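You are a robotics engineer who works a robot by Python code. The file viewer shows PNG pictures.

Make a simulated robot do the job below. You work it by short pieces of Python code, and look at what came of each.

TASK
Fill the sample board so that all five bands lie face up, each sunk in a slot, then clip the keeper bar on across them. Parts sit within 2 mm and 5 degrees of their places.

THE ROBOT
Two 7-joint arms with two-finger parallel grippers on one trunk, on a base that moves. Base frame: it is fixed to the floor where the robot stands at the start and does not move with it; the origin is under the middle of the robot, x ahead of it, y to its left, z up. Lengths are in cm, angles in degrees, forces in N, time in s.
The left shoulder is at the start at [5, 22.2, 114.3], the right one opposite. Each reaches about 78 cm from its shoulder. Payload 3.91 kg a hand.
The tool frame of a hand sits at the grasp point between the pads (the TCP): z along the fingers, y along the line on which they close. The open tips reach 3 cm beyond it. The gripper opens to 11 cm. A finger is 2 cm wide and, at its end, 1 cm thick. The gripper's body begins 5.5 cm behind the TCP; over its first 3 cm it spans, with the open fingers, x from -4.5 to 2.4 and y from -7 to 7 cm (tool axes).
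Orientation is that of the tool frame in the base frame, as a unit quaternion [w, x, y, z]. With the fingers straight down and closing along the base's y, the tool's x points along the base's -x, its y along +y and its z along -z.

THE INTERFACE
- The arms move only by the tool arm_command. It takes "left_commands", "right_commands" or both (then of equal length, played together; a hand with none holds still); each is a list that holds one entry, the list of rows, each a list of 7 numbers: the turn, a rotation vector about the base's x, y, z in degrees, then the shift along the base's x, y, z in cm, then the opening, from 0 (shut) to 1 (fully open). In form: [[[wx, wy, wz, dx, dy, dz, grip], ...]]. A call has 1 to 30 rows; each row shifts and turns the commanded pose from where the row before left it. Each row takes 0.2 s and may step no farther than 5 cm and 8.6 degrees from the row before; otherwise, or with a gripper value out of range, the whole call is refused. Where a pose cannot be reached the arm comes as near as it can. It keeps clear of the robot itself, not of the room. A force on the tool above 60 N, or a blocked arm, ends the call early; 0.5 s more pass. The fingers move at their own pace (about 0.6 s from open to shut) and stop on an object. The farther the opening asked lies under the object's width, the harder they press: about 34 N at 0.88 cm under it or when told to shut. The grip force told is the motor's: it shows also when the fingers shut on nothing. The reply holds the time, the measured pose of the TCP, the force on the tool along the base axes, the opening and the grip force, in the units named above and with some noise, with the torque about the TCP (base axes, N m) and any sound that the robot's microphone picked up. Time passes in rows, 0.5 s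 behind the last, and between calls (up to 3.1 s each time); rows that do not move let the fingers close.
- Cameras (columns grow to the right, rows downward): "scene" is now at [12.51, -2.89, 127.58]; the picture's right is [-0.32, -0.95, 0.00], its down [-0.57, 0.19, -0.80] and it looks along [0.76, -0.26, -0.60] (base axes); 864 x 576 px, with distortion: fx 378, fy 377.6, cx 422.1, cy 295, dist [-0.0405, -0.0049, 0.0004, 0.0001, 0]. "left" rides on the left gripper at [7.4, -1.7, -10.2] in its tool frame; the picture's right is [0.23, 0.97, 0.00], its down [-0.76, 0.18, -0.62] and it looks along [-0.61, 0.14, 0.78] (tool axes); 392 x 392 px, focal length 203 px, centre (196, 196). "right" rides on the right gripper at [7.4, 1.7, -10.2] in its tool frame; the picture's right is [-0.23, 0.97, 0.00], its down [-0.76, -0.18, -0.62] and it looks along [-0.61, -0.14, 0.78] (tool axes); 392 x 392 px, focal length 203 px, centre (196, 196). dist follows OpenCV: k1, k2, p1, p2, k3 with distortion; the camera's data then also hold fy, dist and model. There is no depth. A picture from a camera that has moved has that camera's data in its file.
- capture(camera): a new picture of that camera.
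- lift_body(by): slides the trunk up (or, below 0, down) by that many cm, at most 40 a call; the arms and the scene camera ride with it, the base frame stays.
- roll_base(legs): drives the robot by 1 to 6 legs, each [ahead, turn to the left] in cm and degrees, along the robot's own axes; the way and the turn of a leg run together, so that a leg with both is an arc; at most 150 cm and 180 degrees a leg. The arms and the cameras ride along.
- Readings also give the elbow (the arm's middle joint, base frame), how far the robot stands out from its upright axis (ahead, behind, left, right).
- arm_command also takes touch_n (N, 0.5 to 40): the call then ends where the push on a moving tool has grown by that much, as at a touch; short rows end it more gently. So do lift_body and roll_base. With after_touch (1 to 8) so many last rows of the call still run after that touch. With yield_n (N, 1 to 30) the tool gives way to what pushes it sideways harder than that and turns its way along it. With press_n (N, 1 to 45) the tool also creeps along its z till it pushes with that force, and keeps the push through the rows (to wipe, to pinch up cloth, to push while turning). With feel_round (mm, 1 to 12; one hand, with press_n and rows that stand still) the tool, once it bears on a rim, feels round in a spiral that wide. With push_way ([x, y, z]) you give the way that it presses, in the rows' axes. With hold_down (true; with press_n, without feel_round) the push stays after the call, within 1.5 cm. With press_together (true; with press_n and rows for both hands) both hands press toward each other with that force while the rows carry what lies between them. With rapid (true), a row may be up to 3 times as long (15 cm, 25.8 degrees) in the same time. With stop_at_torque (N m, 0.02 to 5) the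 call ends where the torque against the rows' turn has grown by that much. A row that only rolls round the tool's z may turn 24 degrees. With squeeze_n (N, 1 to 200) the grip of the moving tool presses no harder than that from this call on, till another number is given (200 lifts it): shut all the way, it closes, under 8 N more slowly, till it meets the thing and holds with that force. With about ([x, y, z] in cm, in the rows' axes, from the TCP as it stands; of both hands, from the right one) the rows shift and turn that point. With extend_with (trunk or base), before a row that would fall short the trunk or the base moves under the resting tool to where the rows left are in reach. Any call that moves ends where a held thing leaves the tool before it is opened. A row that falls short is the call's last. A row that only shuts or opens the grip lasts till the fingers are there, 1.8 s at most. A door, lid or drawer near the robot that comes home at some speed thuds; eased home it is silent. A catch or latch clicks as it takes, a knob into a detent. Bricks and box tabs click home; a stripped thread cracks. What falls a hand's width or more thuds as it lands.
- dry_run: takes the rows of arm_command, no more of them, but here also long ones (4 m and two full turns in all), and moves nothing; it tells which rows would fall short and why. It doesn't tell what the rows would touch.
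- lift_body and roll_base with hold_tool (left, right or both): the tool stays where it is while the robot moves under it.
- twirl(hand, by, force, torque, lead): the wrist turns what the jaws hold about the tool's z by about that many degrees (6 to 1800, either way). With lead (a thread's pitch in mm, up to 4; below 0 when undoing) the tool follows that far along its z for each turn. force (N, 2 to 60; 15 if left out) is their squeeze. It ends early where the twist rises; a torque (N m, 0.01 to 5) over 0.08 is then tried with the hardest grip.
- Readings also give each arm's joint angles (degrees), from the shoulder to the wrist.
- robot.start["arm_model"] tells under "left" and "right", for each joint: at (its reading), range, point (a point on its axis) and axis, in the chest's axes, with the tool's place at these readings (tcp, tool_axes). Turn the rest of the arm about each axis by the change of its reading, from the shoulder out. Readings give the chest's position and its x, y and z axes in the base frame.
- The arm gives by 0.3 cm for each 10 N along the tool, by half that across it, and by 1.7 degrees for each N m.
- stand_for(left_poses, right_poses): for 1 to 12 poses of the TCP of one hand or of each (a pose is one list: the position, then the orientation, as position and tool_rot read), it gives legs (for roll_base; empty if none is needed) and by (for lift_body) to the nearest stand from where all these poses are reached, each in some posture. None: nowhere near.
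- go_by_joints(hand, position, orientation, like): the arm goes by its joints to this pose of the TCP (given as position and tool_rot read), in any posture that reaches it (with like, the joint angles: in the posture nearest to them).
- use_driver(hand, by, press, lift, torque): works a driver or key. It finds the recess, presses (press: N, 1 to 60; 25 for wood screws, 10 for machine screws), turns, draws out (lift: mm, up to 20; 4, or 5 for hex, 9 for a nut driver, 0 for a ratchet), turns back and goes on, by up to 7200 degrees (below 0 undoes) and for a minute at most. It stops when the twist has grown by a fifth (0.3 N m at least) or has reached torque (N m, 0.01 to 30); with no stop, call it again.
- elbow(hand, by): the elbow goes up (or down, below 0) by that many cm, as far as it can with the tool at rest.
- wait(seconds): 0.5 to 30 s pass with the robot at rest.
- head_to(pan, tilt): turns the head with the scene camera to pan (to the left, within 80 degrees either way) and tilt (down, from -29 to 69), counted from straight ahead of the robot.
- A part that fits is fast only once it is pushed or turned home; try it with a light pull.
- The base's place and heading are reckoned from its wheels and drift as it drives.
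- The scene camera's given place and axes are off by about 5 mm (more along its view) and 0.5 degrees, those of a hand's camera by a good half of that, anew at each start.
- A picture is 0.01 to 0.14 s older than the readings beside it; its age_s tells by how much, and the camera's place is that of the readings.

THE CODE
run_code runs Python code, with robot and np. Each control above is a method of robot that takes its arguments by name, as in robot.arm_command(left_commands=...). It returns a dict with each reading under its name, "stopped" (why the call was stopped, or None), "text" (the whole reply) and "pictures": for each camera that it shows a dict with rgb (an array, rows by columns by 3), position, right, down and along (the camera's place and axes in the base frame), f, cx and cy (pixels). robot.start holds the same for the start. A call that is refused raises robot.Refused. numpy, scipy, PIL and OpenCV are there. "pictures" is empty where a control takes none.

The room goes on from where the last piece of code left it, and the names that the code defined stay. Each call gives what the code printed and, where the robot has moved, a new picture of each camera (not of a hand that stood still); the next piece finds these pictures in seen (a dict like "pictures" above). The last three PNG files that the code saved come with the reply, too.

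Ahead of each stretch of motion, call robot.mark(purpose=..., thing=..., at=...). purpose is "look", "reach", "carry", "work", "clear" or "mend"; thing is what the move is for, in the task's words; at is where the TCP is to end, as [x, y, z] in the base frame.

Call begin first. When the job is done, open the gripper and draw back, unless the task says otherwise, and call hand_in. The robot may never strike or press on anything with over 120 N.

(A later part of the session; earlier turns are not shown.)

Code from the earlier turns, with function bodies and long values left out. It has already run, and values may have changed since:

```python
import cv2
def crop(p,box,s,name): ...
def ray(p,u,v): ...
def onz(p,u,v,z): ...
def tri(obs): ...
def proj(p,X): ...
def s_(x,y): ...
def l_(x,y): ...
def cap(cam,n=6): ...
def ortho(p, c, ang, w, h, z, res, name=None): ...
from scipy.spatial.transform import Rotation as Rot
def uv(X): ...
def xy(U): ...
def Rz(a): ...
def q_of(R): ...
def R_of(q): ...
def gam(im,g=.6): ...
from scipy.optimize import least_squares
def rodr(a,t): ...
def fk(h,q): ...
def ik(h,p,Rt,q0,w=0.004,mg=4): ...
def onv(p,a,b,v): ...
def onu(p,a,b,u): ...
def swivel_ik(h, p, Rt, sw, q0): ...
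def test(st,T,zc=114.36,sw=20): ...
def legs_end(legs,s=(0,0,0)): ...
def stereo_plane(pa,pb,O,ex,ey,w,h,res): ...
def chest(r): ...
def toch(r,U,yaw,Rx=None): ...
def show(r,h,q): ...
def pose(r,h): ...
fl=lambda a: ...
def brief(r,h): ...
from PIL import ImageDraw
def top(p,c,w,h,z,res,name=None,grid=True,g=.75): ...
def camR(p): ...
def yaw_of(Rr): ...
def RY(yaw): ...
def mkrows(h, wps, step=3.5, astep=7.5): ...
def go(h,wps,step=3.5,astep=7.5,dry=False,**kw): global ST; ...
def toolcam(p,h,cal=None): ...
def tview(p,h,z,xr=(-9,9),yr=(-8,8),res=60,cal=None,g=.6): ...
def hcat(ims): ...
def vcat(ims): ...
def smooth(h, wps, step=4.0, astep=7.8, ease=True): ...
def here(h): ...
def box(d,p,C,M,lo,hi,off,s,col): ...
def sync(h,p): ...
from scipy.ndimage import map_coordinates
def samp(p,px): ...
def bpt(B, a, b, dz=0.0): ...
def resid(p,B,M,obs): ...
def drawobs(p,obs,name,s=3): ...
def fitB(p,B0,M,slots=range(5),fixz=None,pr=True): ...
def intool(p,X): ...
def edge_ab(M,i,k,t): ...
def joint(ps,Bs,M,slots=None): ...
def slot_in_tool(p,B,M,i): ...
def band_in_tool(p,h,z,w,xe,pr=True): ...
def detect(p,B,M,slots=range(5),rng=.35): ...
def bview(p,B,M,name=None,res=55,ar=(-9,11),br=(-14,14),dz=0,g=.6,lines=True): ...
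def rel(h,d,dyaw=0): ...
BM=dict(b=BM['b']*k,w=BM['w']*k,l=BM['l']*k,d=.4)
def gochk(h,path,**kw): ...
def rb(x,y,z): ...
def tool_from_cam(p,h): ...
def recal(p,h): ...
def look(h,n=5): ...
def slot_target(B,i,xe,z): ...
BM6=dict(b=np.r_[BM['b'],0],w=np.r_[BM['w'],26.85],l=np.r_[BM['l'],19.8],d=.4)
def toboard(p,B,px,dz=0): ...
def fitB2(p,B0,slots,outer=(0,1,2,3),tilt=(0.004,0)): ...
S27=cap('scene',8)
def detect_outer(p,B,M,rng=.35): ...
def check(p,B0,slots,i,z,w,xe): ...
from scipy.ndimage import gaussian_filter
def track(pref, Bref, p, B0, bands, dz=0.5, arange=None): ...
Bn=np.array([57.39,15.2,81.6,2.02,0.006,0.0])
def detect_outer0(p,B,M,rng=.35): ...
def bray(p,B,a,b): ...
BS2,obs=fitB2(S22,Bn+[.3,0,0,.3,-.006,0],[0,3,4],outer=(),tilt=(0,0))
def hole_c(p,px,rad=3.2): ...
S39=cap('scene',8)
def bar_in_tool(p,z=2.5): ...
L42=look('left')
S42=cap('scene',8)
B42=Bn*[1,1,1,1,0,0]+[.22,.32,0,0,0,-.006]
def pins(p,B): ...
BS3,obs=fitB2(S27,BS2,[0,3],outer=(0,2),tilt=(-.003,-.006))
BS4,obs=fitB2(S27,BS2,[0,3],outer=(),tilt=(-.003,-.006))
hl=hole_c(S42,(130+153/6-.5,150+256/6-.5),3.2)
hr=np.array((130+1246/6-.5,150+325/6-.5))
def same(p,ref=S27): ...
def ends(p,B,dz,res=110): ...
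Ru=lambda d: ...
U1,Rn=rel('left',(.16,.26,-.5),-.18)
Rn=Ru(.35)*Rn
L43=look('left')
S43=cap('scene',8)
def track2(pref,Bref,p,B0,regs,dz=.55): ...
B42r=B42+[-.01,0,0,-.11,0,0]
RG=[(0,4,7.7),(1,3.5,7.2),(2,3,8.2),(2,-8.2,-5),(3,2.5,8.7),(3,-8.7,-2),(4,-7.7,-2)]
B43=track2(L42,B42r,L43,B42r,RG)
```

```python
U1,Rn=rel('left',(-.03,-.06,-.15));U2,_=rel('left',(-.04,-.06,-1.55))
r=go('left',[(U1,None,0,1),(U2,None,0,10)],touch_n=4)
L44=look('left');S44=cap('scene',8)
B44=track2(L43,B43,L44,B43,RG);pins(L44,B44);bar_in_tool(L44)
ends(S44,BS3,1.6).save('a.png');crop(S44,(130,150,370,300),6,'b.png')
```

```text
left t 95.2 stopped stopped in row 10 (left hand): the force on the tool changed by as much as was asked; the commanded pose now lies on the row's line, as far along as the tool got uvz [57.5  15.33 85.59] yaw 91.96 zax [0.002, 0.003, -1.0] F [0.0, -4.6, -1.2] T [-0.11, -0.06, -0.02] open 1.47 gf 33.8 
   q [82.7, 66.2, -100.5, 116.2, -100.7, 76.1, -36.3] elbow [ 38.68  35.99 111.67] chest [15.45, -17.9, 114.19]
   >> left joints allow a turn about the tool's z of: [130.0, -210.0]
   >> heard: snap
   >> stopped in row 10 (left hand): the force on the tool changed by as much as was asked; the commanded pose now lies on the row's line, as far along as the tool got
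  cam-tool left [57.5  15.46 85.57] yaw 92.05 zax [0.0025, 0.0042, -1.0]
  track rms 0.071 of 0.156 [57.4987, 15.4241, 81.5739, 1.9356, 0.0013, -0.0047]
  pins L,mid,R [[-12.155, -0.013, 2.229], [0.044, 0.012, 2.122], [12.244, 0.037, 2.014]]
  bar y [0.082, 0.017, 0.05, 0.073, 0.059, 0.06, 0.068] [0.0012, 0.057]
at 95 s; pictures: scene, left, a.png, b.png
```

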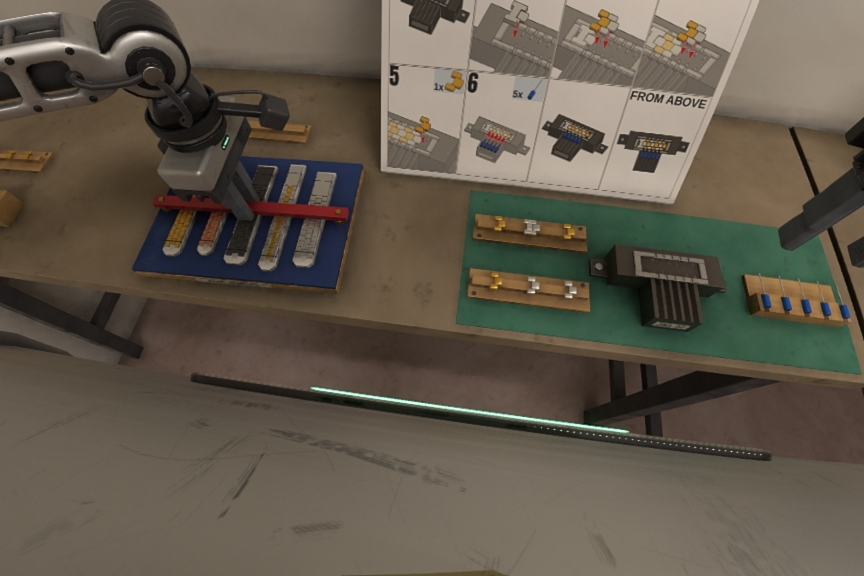

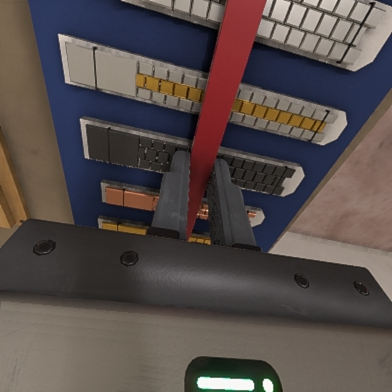

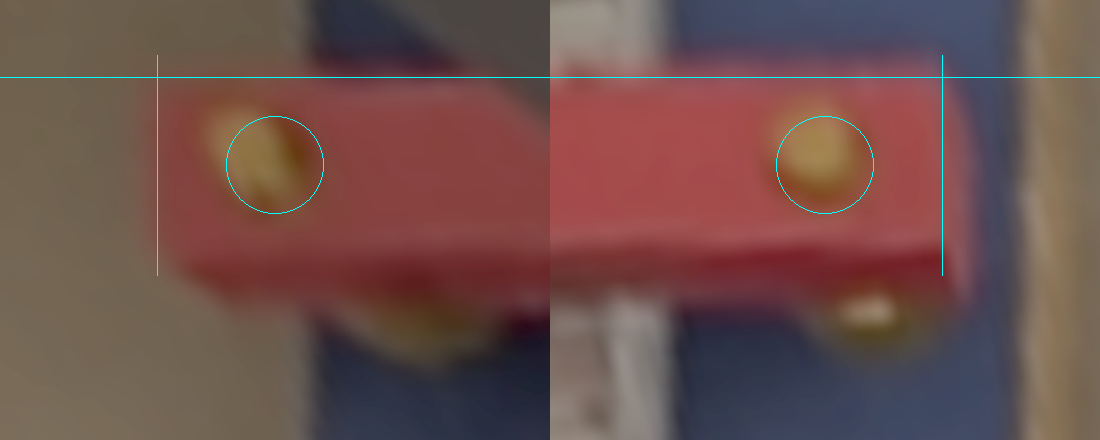

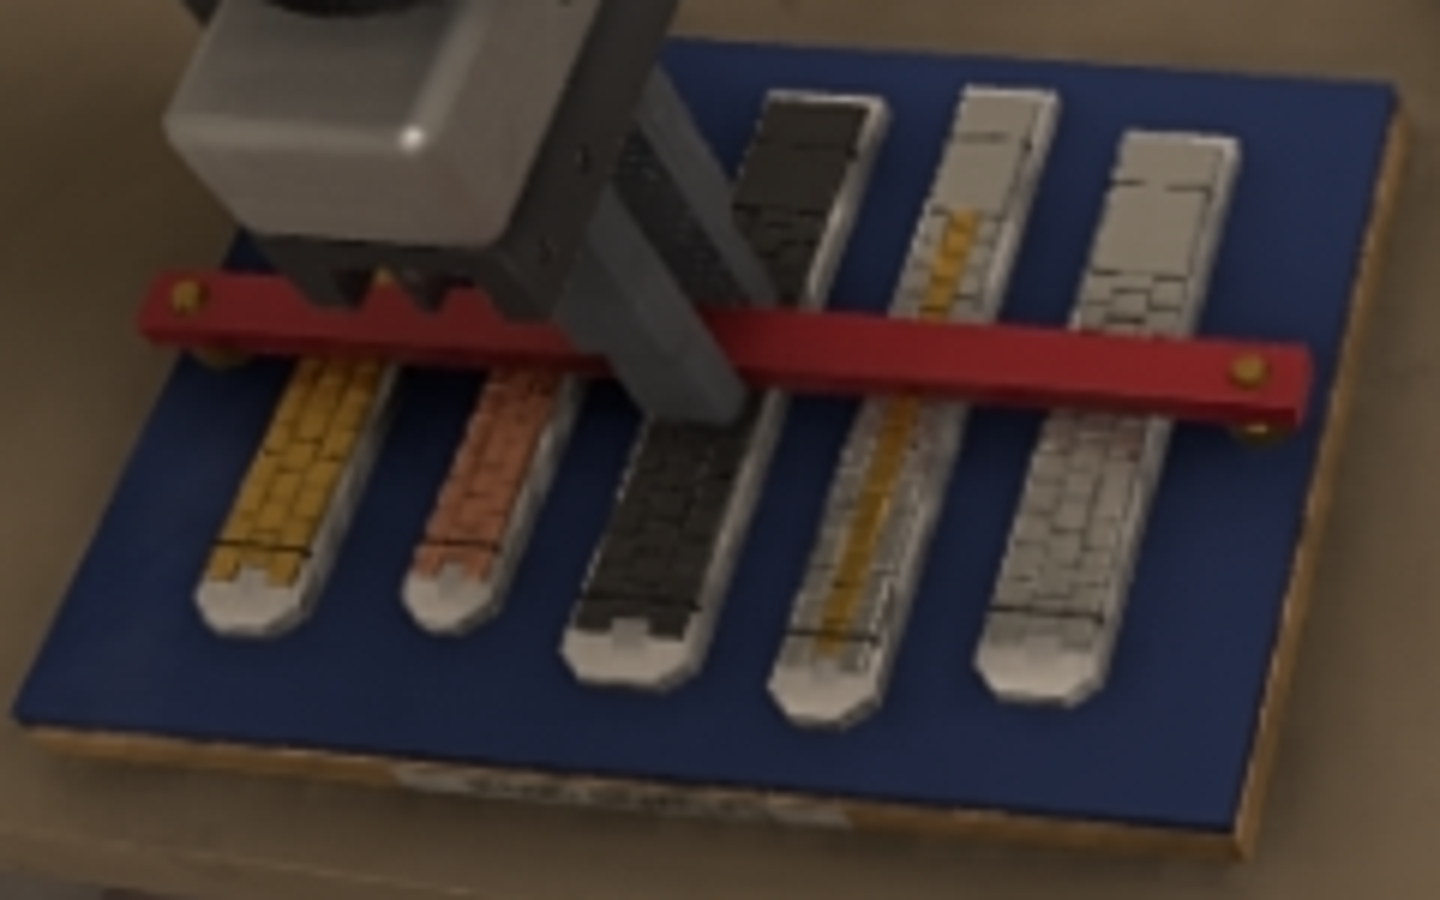

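```python
robot.mark(purpose="work",thing="keeper bar",at=fl(xy((57.5,15.35,85.4))))
U1,_=rel('left',(0.01,-.05,-.5))
r=go('left',[(U1,None,0,3),(U1,None,0,2)])
L45=look('left');B45=track2(L44,B44,L45,B44,RG);pins(L45,B45)
U2,_=rel('left',(0,0,.68))
r=go('left',[(U2,None,0,4),(U2,None,0,2)])
L46=look('left');S46=cap('scene',8);B46=track2(L44,B44,L46,B44,RG);pins(L46,B46);bar_in_tool(L46)
ends(S46,BS3,1.6).save('a.png')
```

```text
left t 96.3 stopped None uvz [57.5  15.33 85.59] yaw 91.96 zax [0.002, 0.006, -1.0] F [-1.1, 1.4, 10.1] T [-0.11, 0.07, -0.05] open 1.47 gf 33.9 
   q [82.5, 66.1, -100.4, 116.0, -100.7, 76.2, -36.3] elbow [ 38.63  35.86 112.06] chest [15.29, -17.79, 114.09]
   >> left_mean force: [-1.65, 1.64, 10.38]
   >> right_mean force: [-0.2, -0.09, -0.01]
   >> left joints allow a turn about the tool's z of: [130.0, -210.0]
  cam-tool left [57.5  15.46 85.56] yaw 92.07 zax [0.0026, 0.005, -1.0]
  track rms 0.014 of 0.156 [57.4897, 15.4221, 81.5716, 1.9357, 0.0016, -0.0045]
  pins L,mid,R [[-12.156, -0.014, 2.235], [0.044, 0.014, 2.12], [12.243, 0.042, 2.005]]
left t 97.6 stopped None uvz [57.5  15.33 85.59] yaw 91.96 zax [0.002, 0.006, -1.0] F [-0.6, -3.7, -4.9] T [-0.12, -0.06, 0.03] open 1.47 gf 34.3 
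   q [82.6, 66.3, -100.3, 116.3, -100.7, 76.2, -36.2] elbow [ 38.25  35.92 111.94] chest [15.49, -17.86, 114.17]
   >> left_mean force: [0.38, -4.07, -4.71]
   >> right_mean force: [-0.11, 0.11, 0.03]
   >> left joints allow a turn about the tool's z of: [130.0, -210.0]
  cam-tool left [57.5  15.46 85.57] yaw 92.07 zax [0.0021, 0.0044, -1.0]
  track rms 0.009 of 0.156 [57.493, 15.4261, 81.5759, 1.9363, 0.0014, -0.0047]
  pins L,mid,R [[-12.155, -0.015, 2.232], [0.044, 0.012, 2.122], [12.244, 0.039, 2.012]]
  bar y [0.089, 0.026, 0.05, 0.073, 0.06, 0.059, 0.068] [0.0005, 0.0601]
at 98 s; pictures: scene, a.png
```

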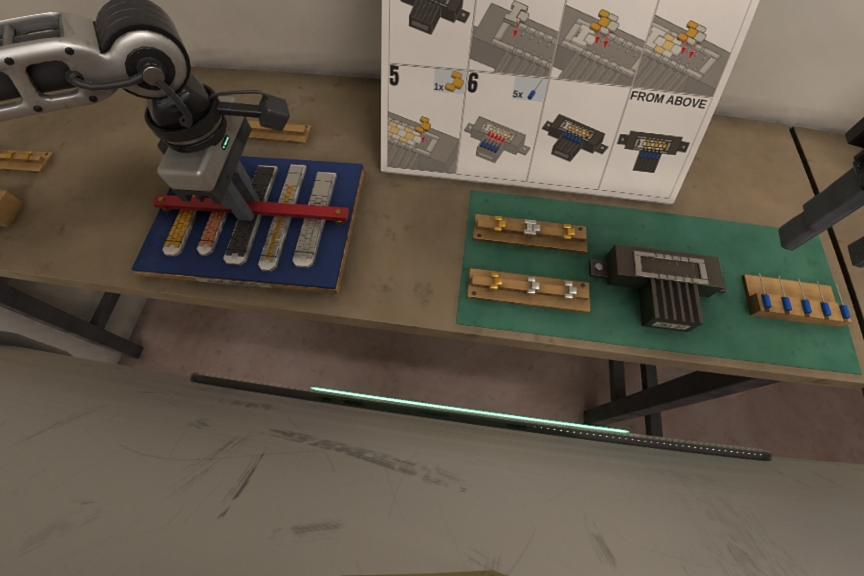

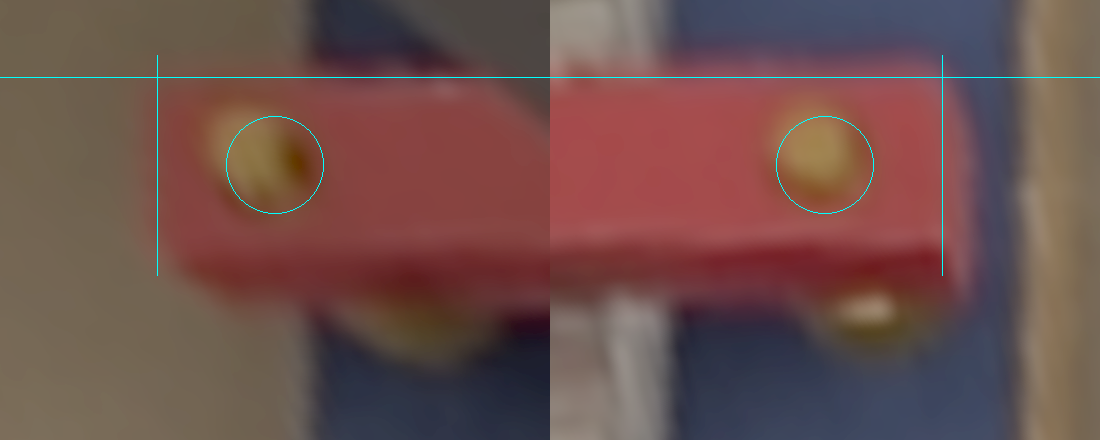

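```python
robot.mark(purpose="clear",thing="keeper bar",at=fl(xy((52,11,104))))
U1,_=rel('left',(0,-.03,-.12))
r=go('left',[(U1,None,2.2),(U1,None,3.2)])
h0=here('left')
path=smooth('left',[(h0,92,3.2),(h0+[-.1,0,4],92,4.5),((54,10,104),92,11)],step=3.8)
r=gochk('left',path)
L47=look('left');S47=cap('scene',10)
bview(S47,BS3,BM,'a.png',res=45,ar=(-11,11),br=(-15,15),dz=.55)
bview(L47,Bn*[1,1,1,1,0,0]+[0,0,0,0,0,-.006],BM,'b.png',res=45,ar=(-11,11),br=(-15,15),dz=.55)
crop(S47,(125,145,375,300),6,'c.png')
```

```text
left t 98.2 stopped None uvz [57.5  15.44 85.63] yaw 92.12 zax [0.002, 0.006, -1.0] F [-0.9, 0.4, 0.0] T [-0.01, 0.02, 0.02] open 3.17 gf 0.2 
   q [82.6, 66.3, -100.2, 116.3, -100.7, 76.3, -36.3] elbow [ 38.69  35.73 111.74] chest [15.47, -17.84, 114.18]
   >> left joints allow a turn about the tool's z of: [130.0, -210.0]
left t 100.1 stopped None uvz [ 53.85  10.18 104.16] yaw 92.12 zax [0.001, 0.002, -1.0] F [0.0, 0.3, 0.7] T [0.0, 0.01, 0.01] open 10.96 gf 0.0 
   q [104.0, 62.3, -86.0, 125.6, -75.0, 99.6, -23.0] elbow [ 40.07  34.7  117.8 ] chest [15.46, -17.83, 114.14]
   >> left joints allow a turn about the tool's z of: [150.0, -200.0]
  cam-tool left [ 53.89  10.23 104.14] yaw 92.08 zax [-0.0004, 0.0013, -1.0]
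at 100 s; pictures: scene, left, a.png, b.png, c.png
```

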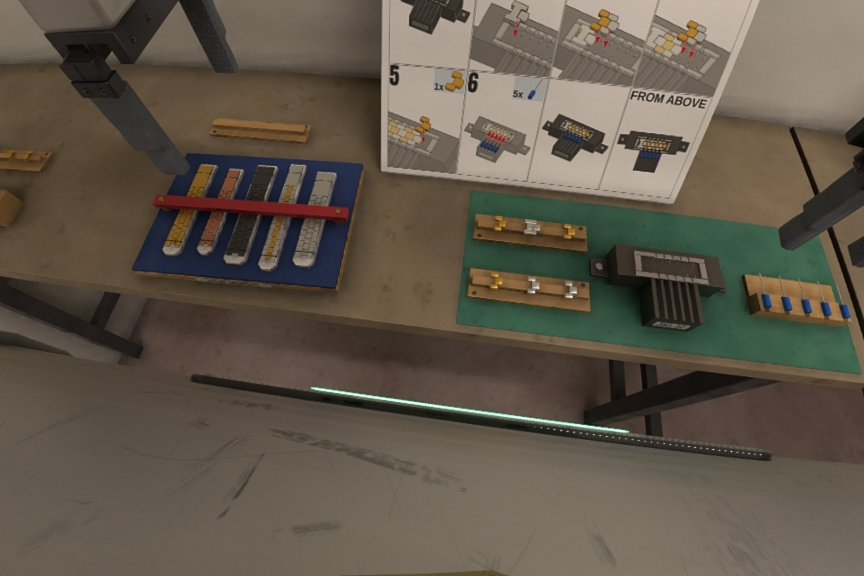

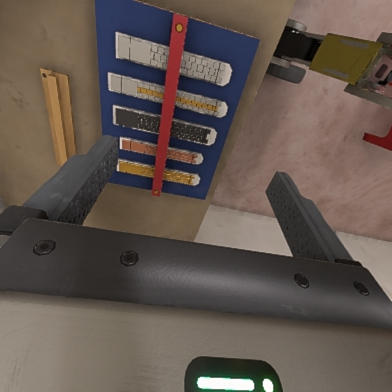

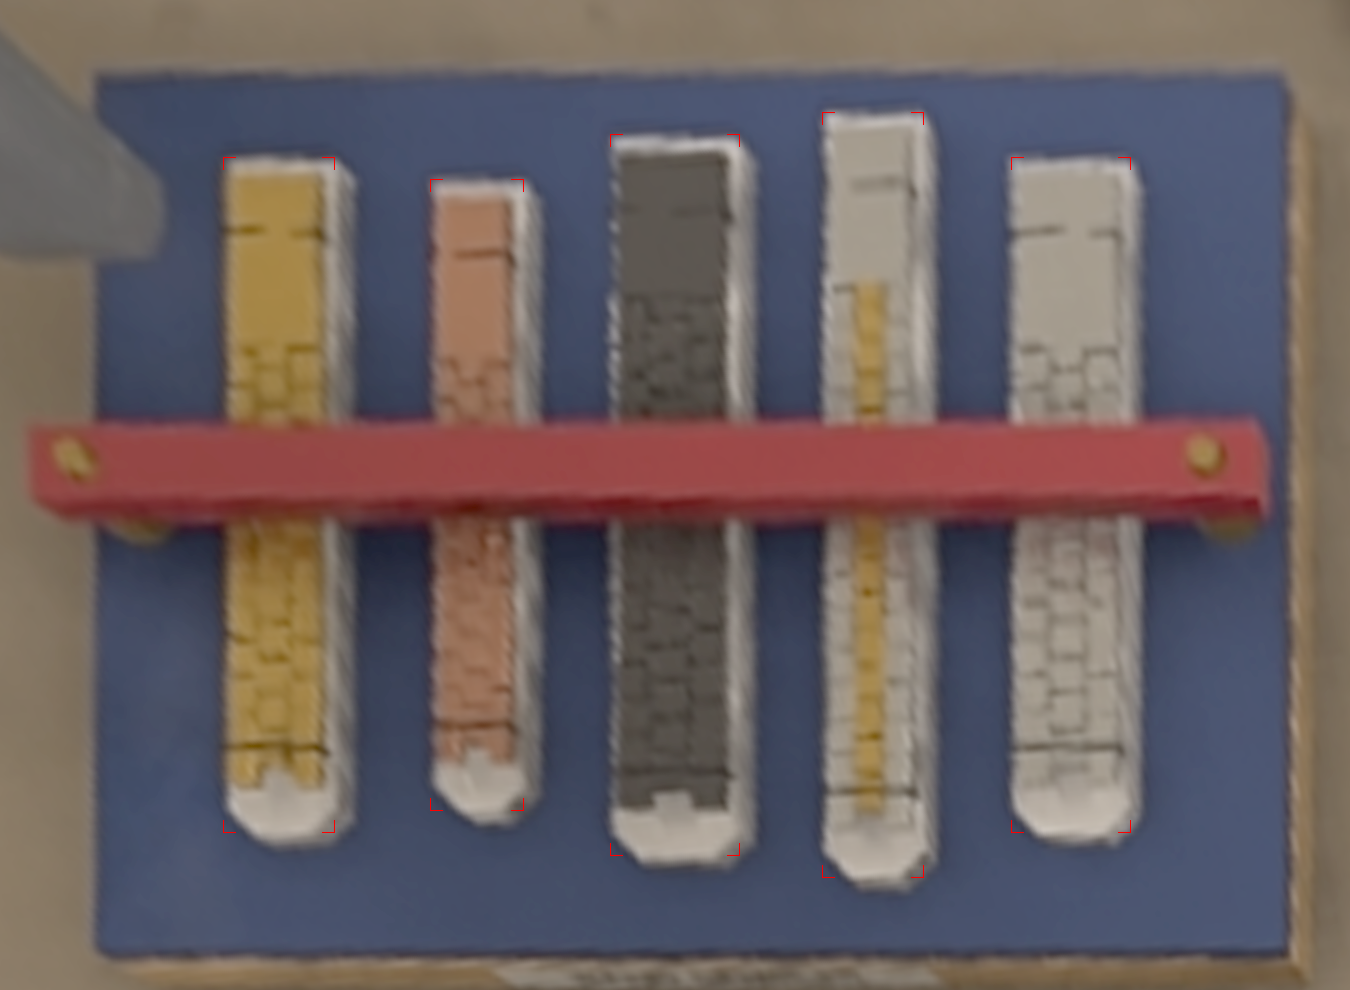

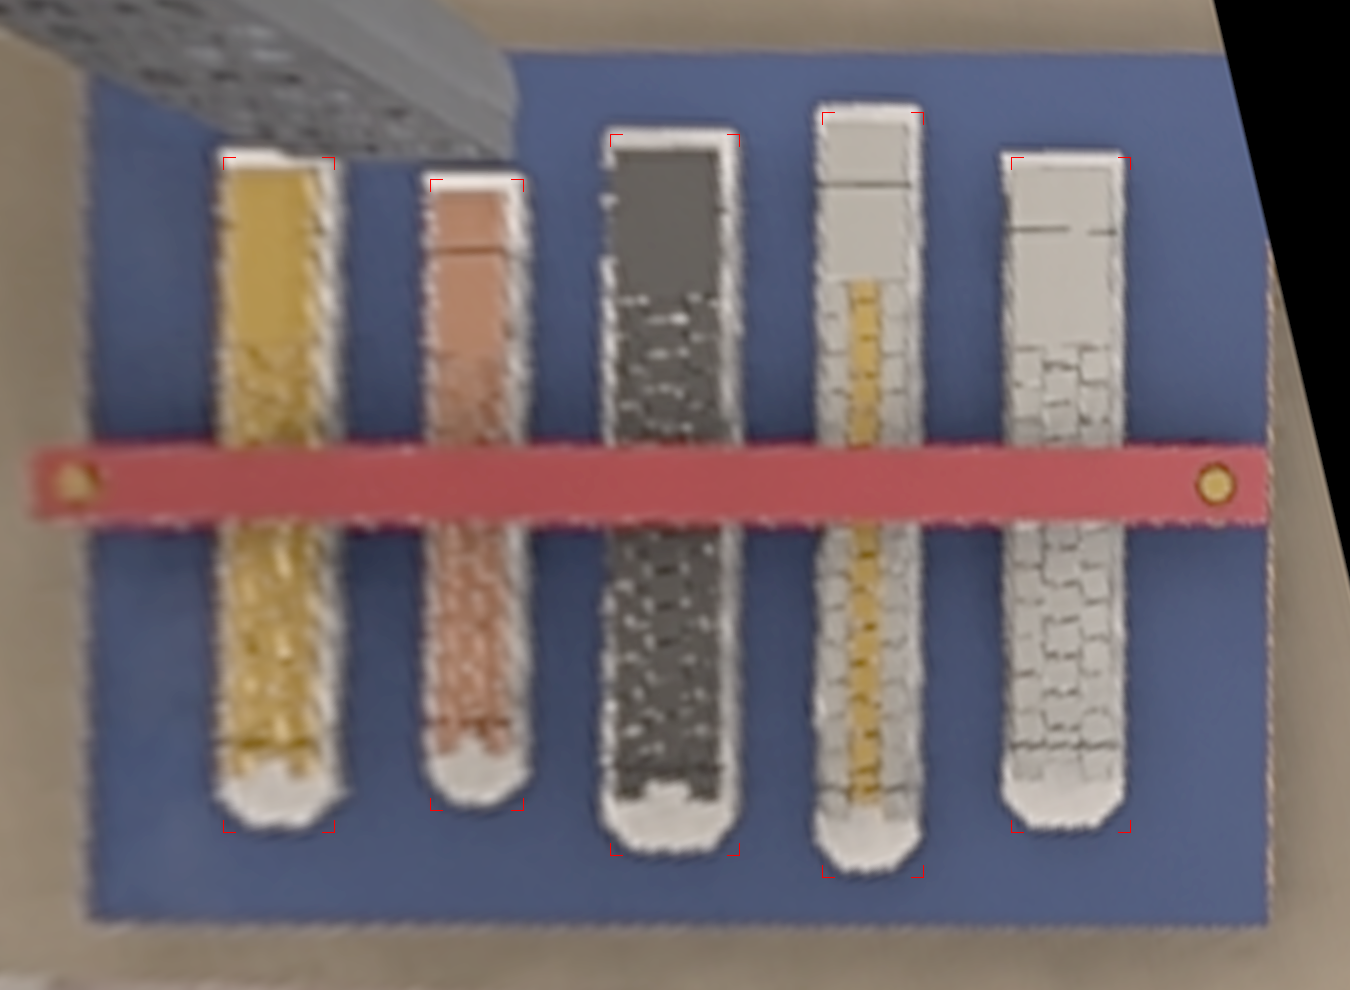

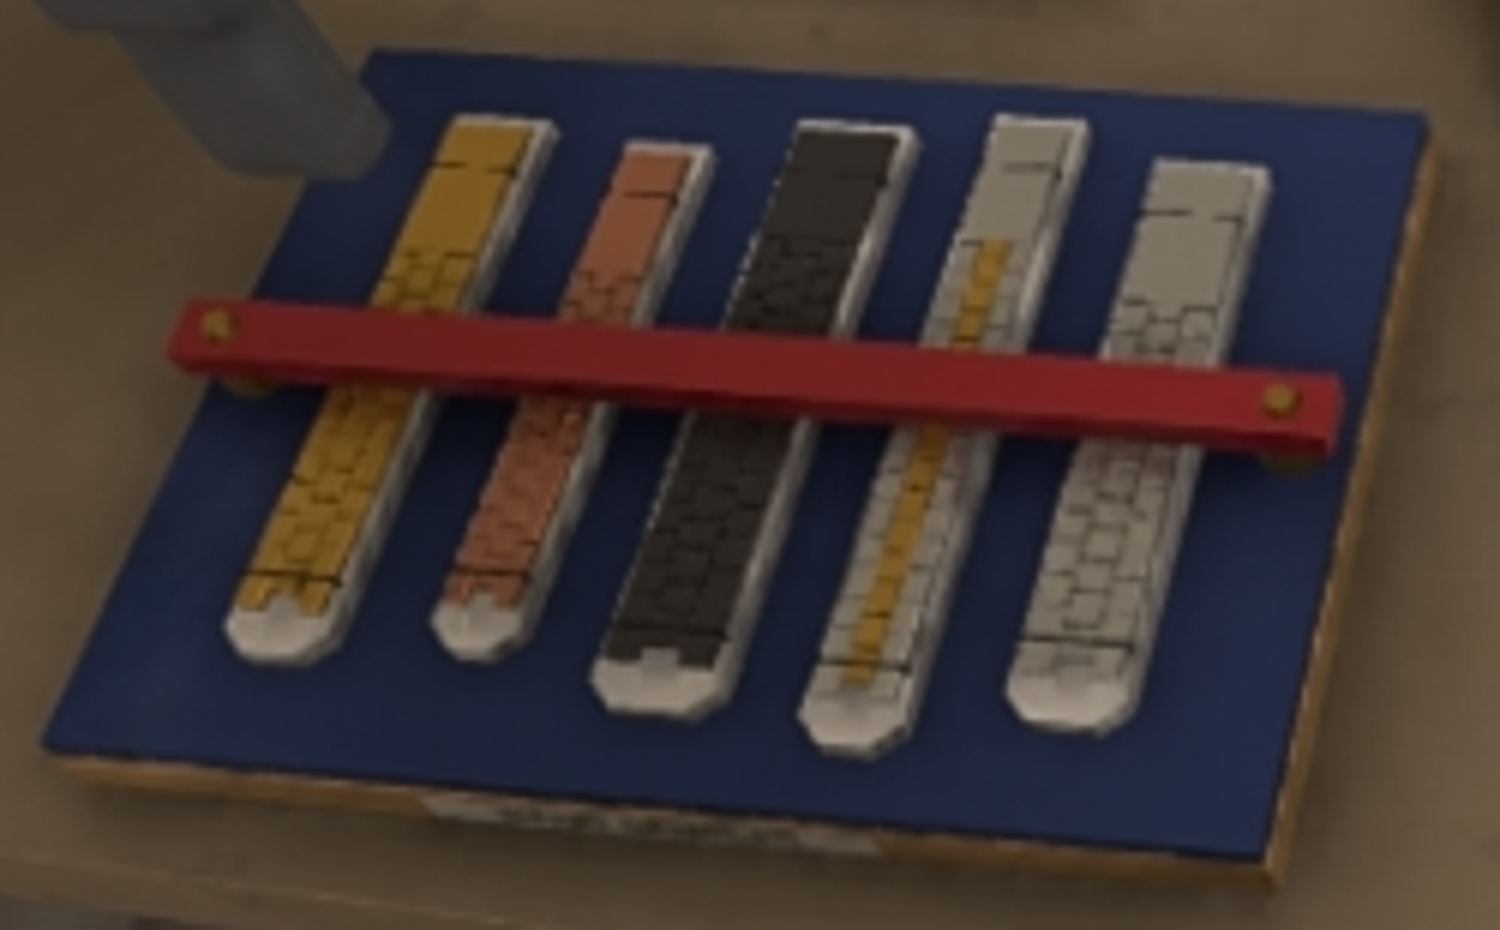

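Request:
hand_in()

```text
Handed in.
```

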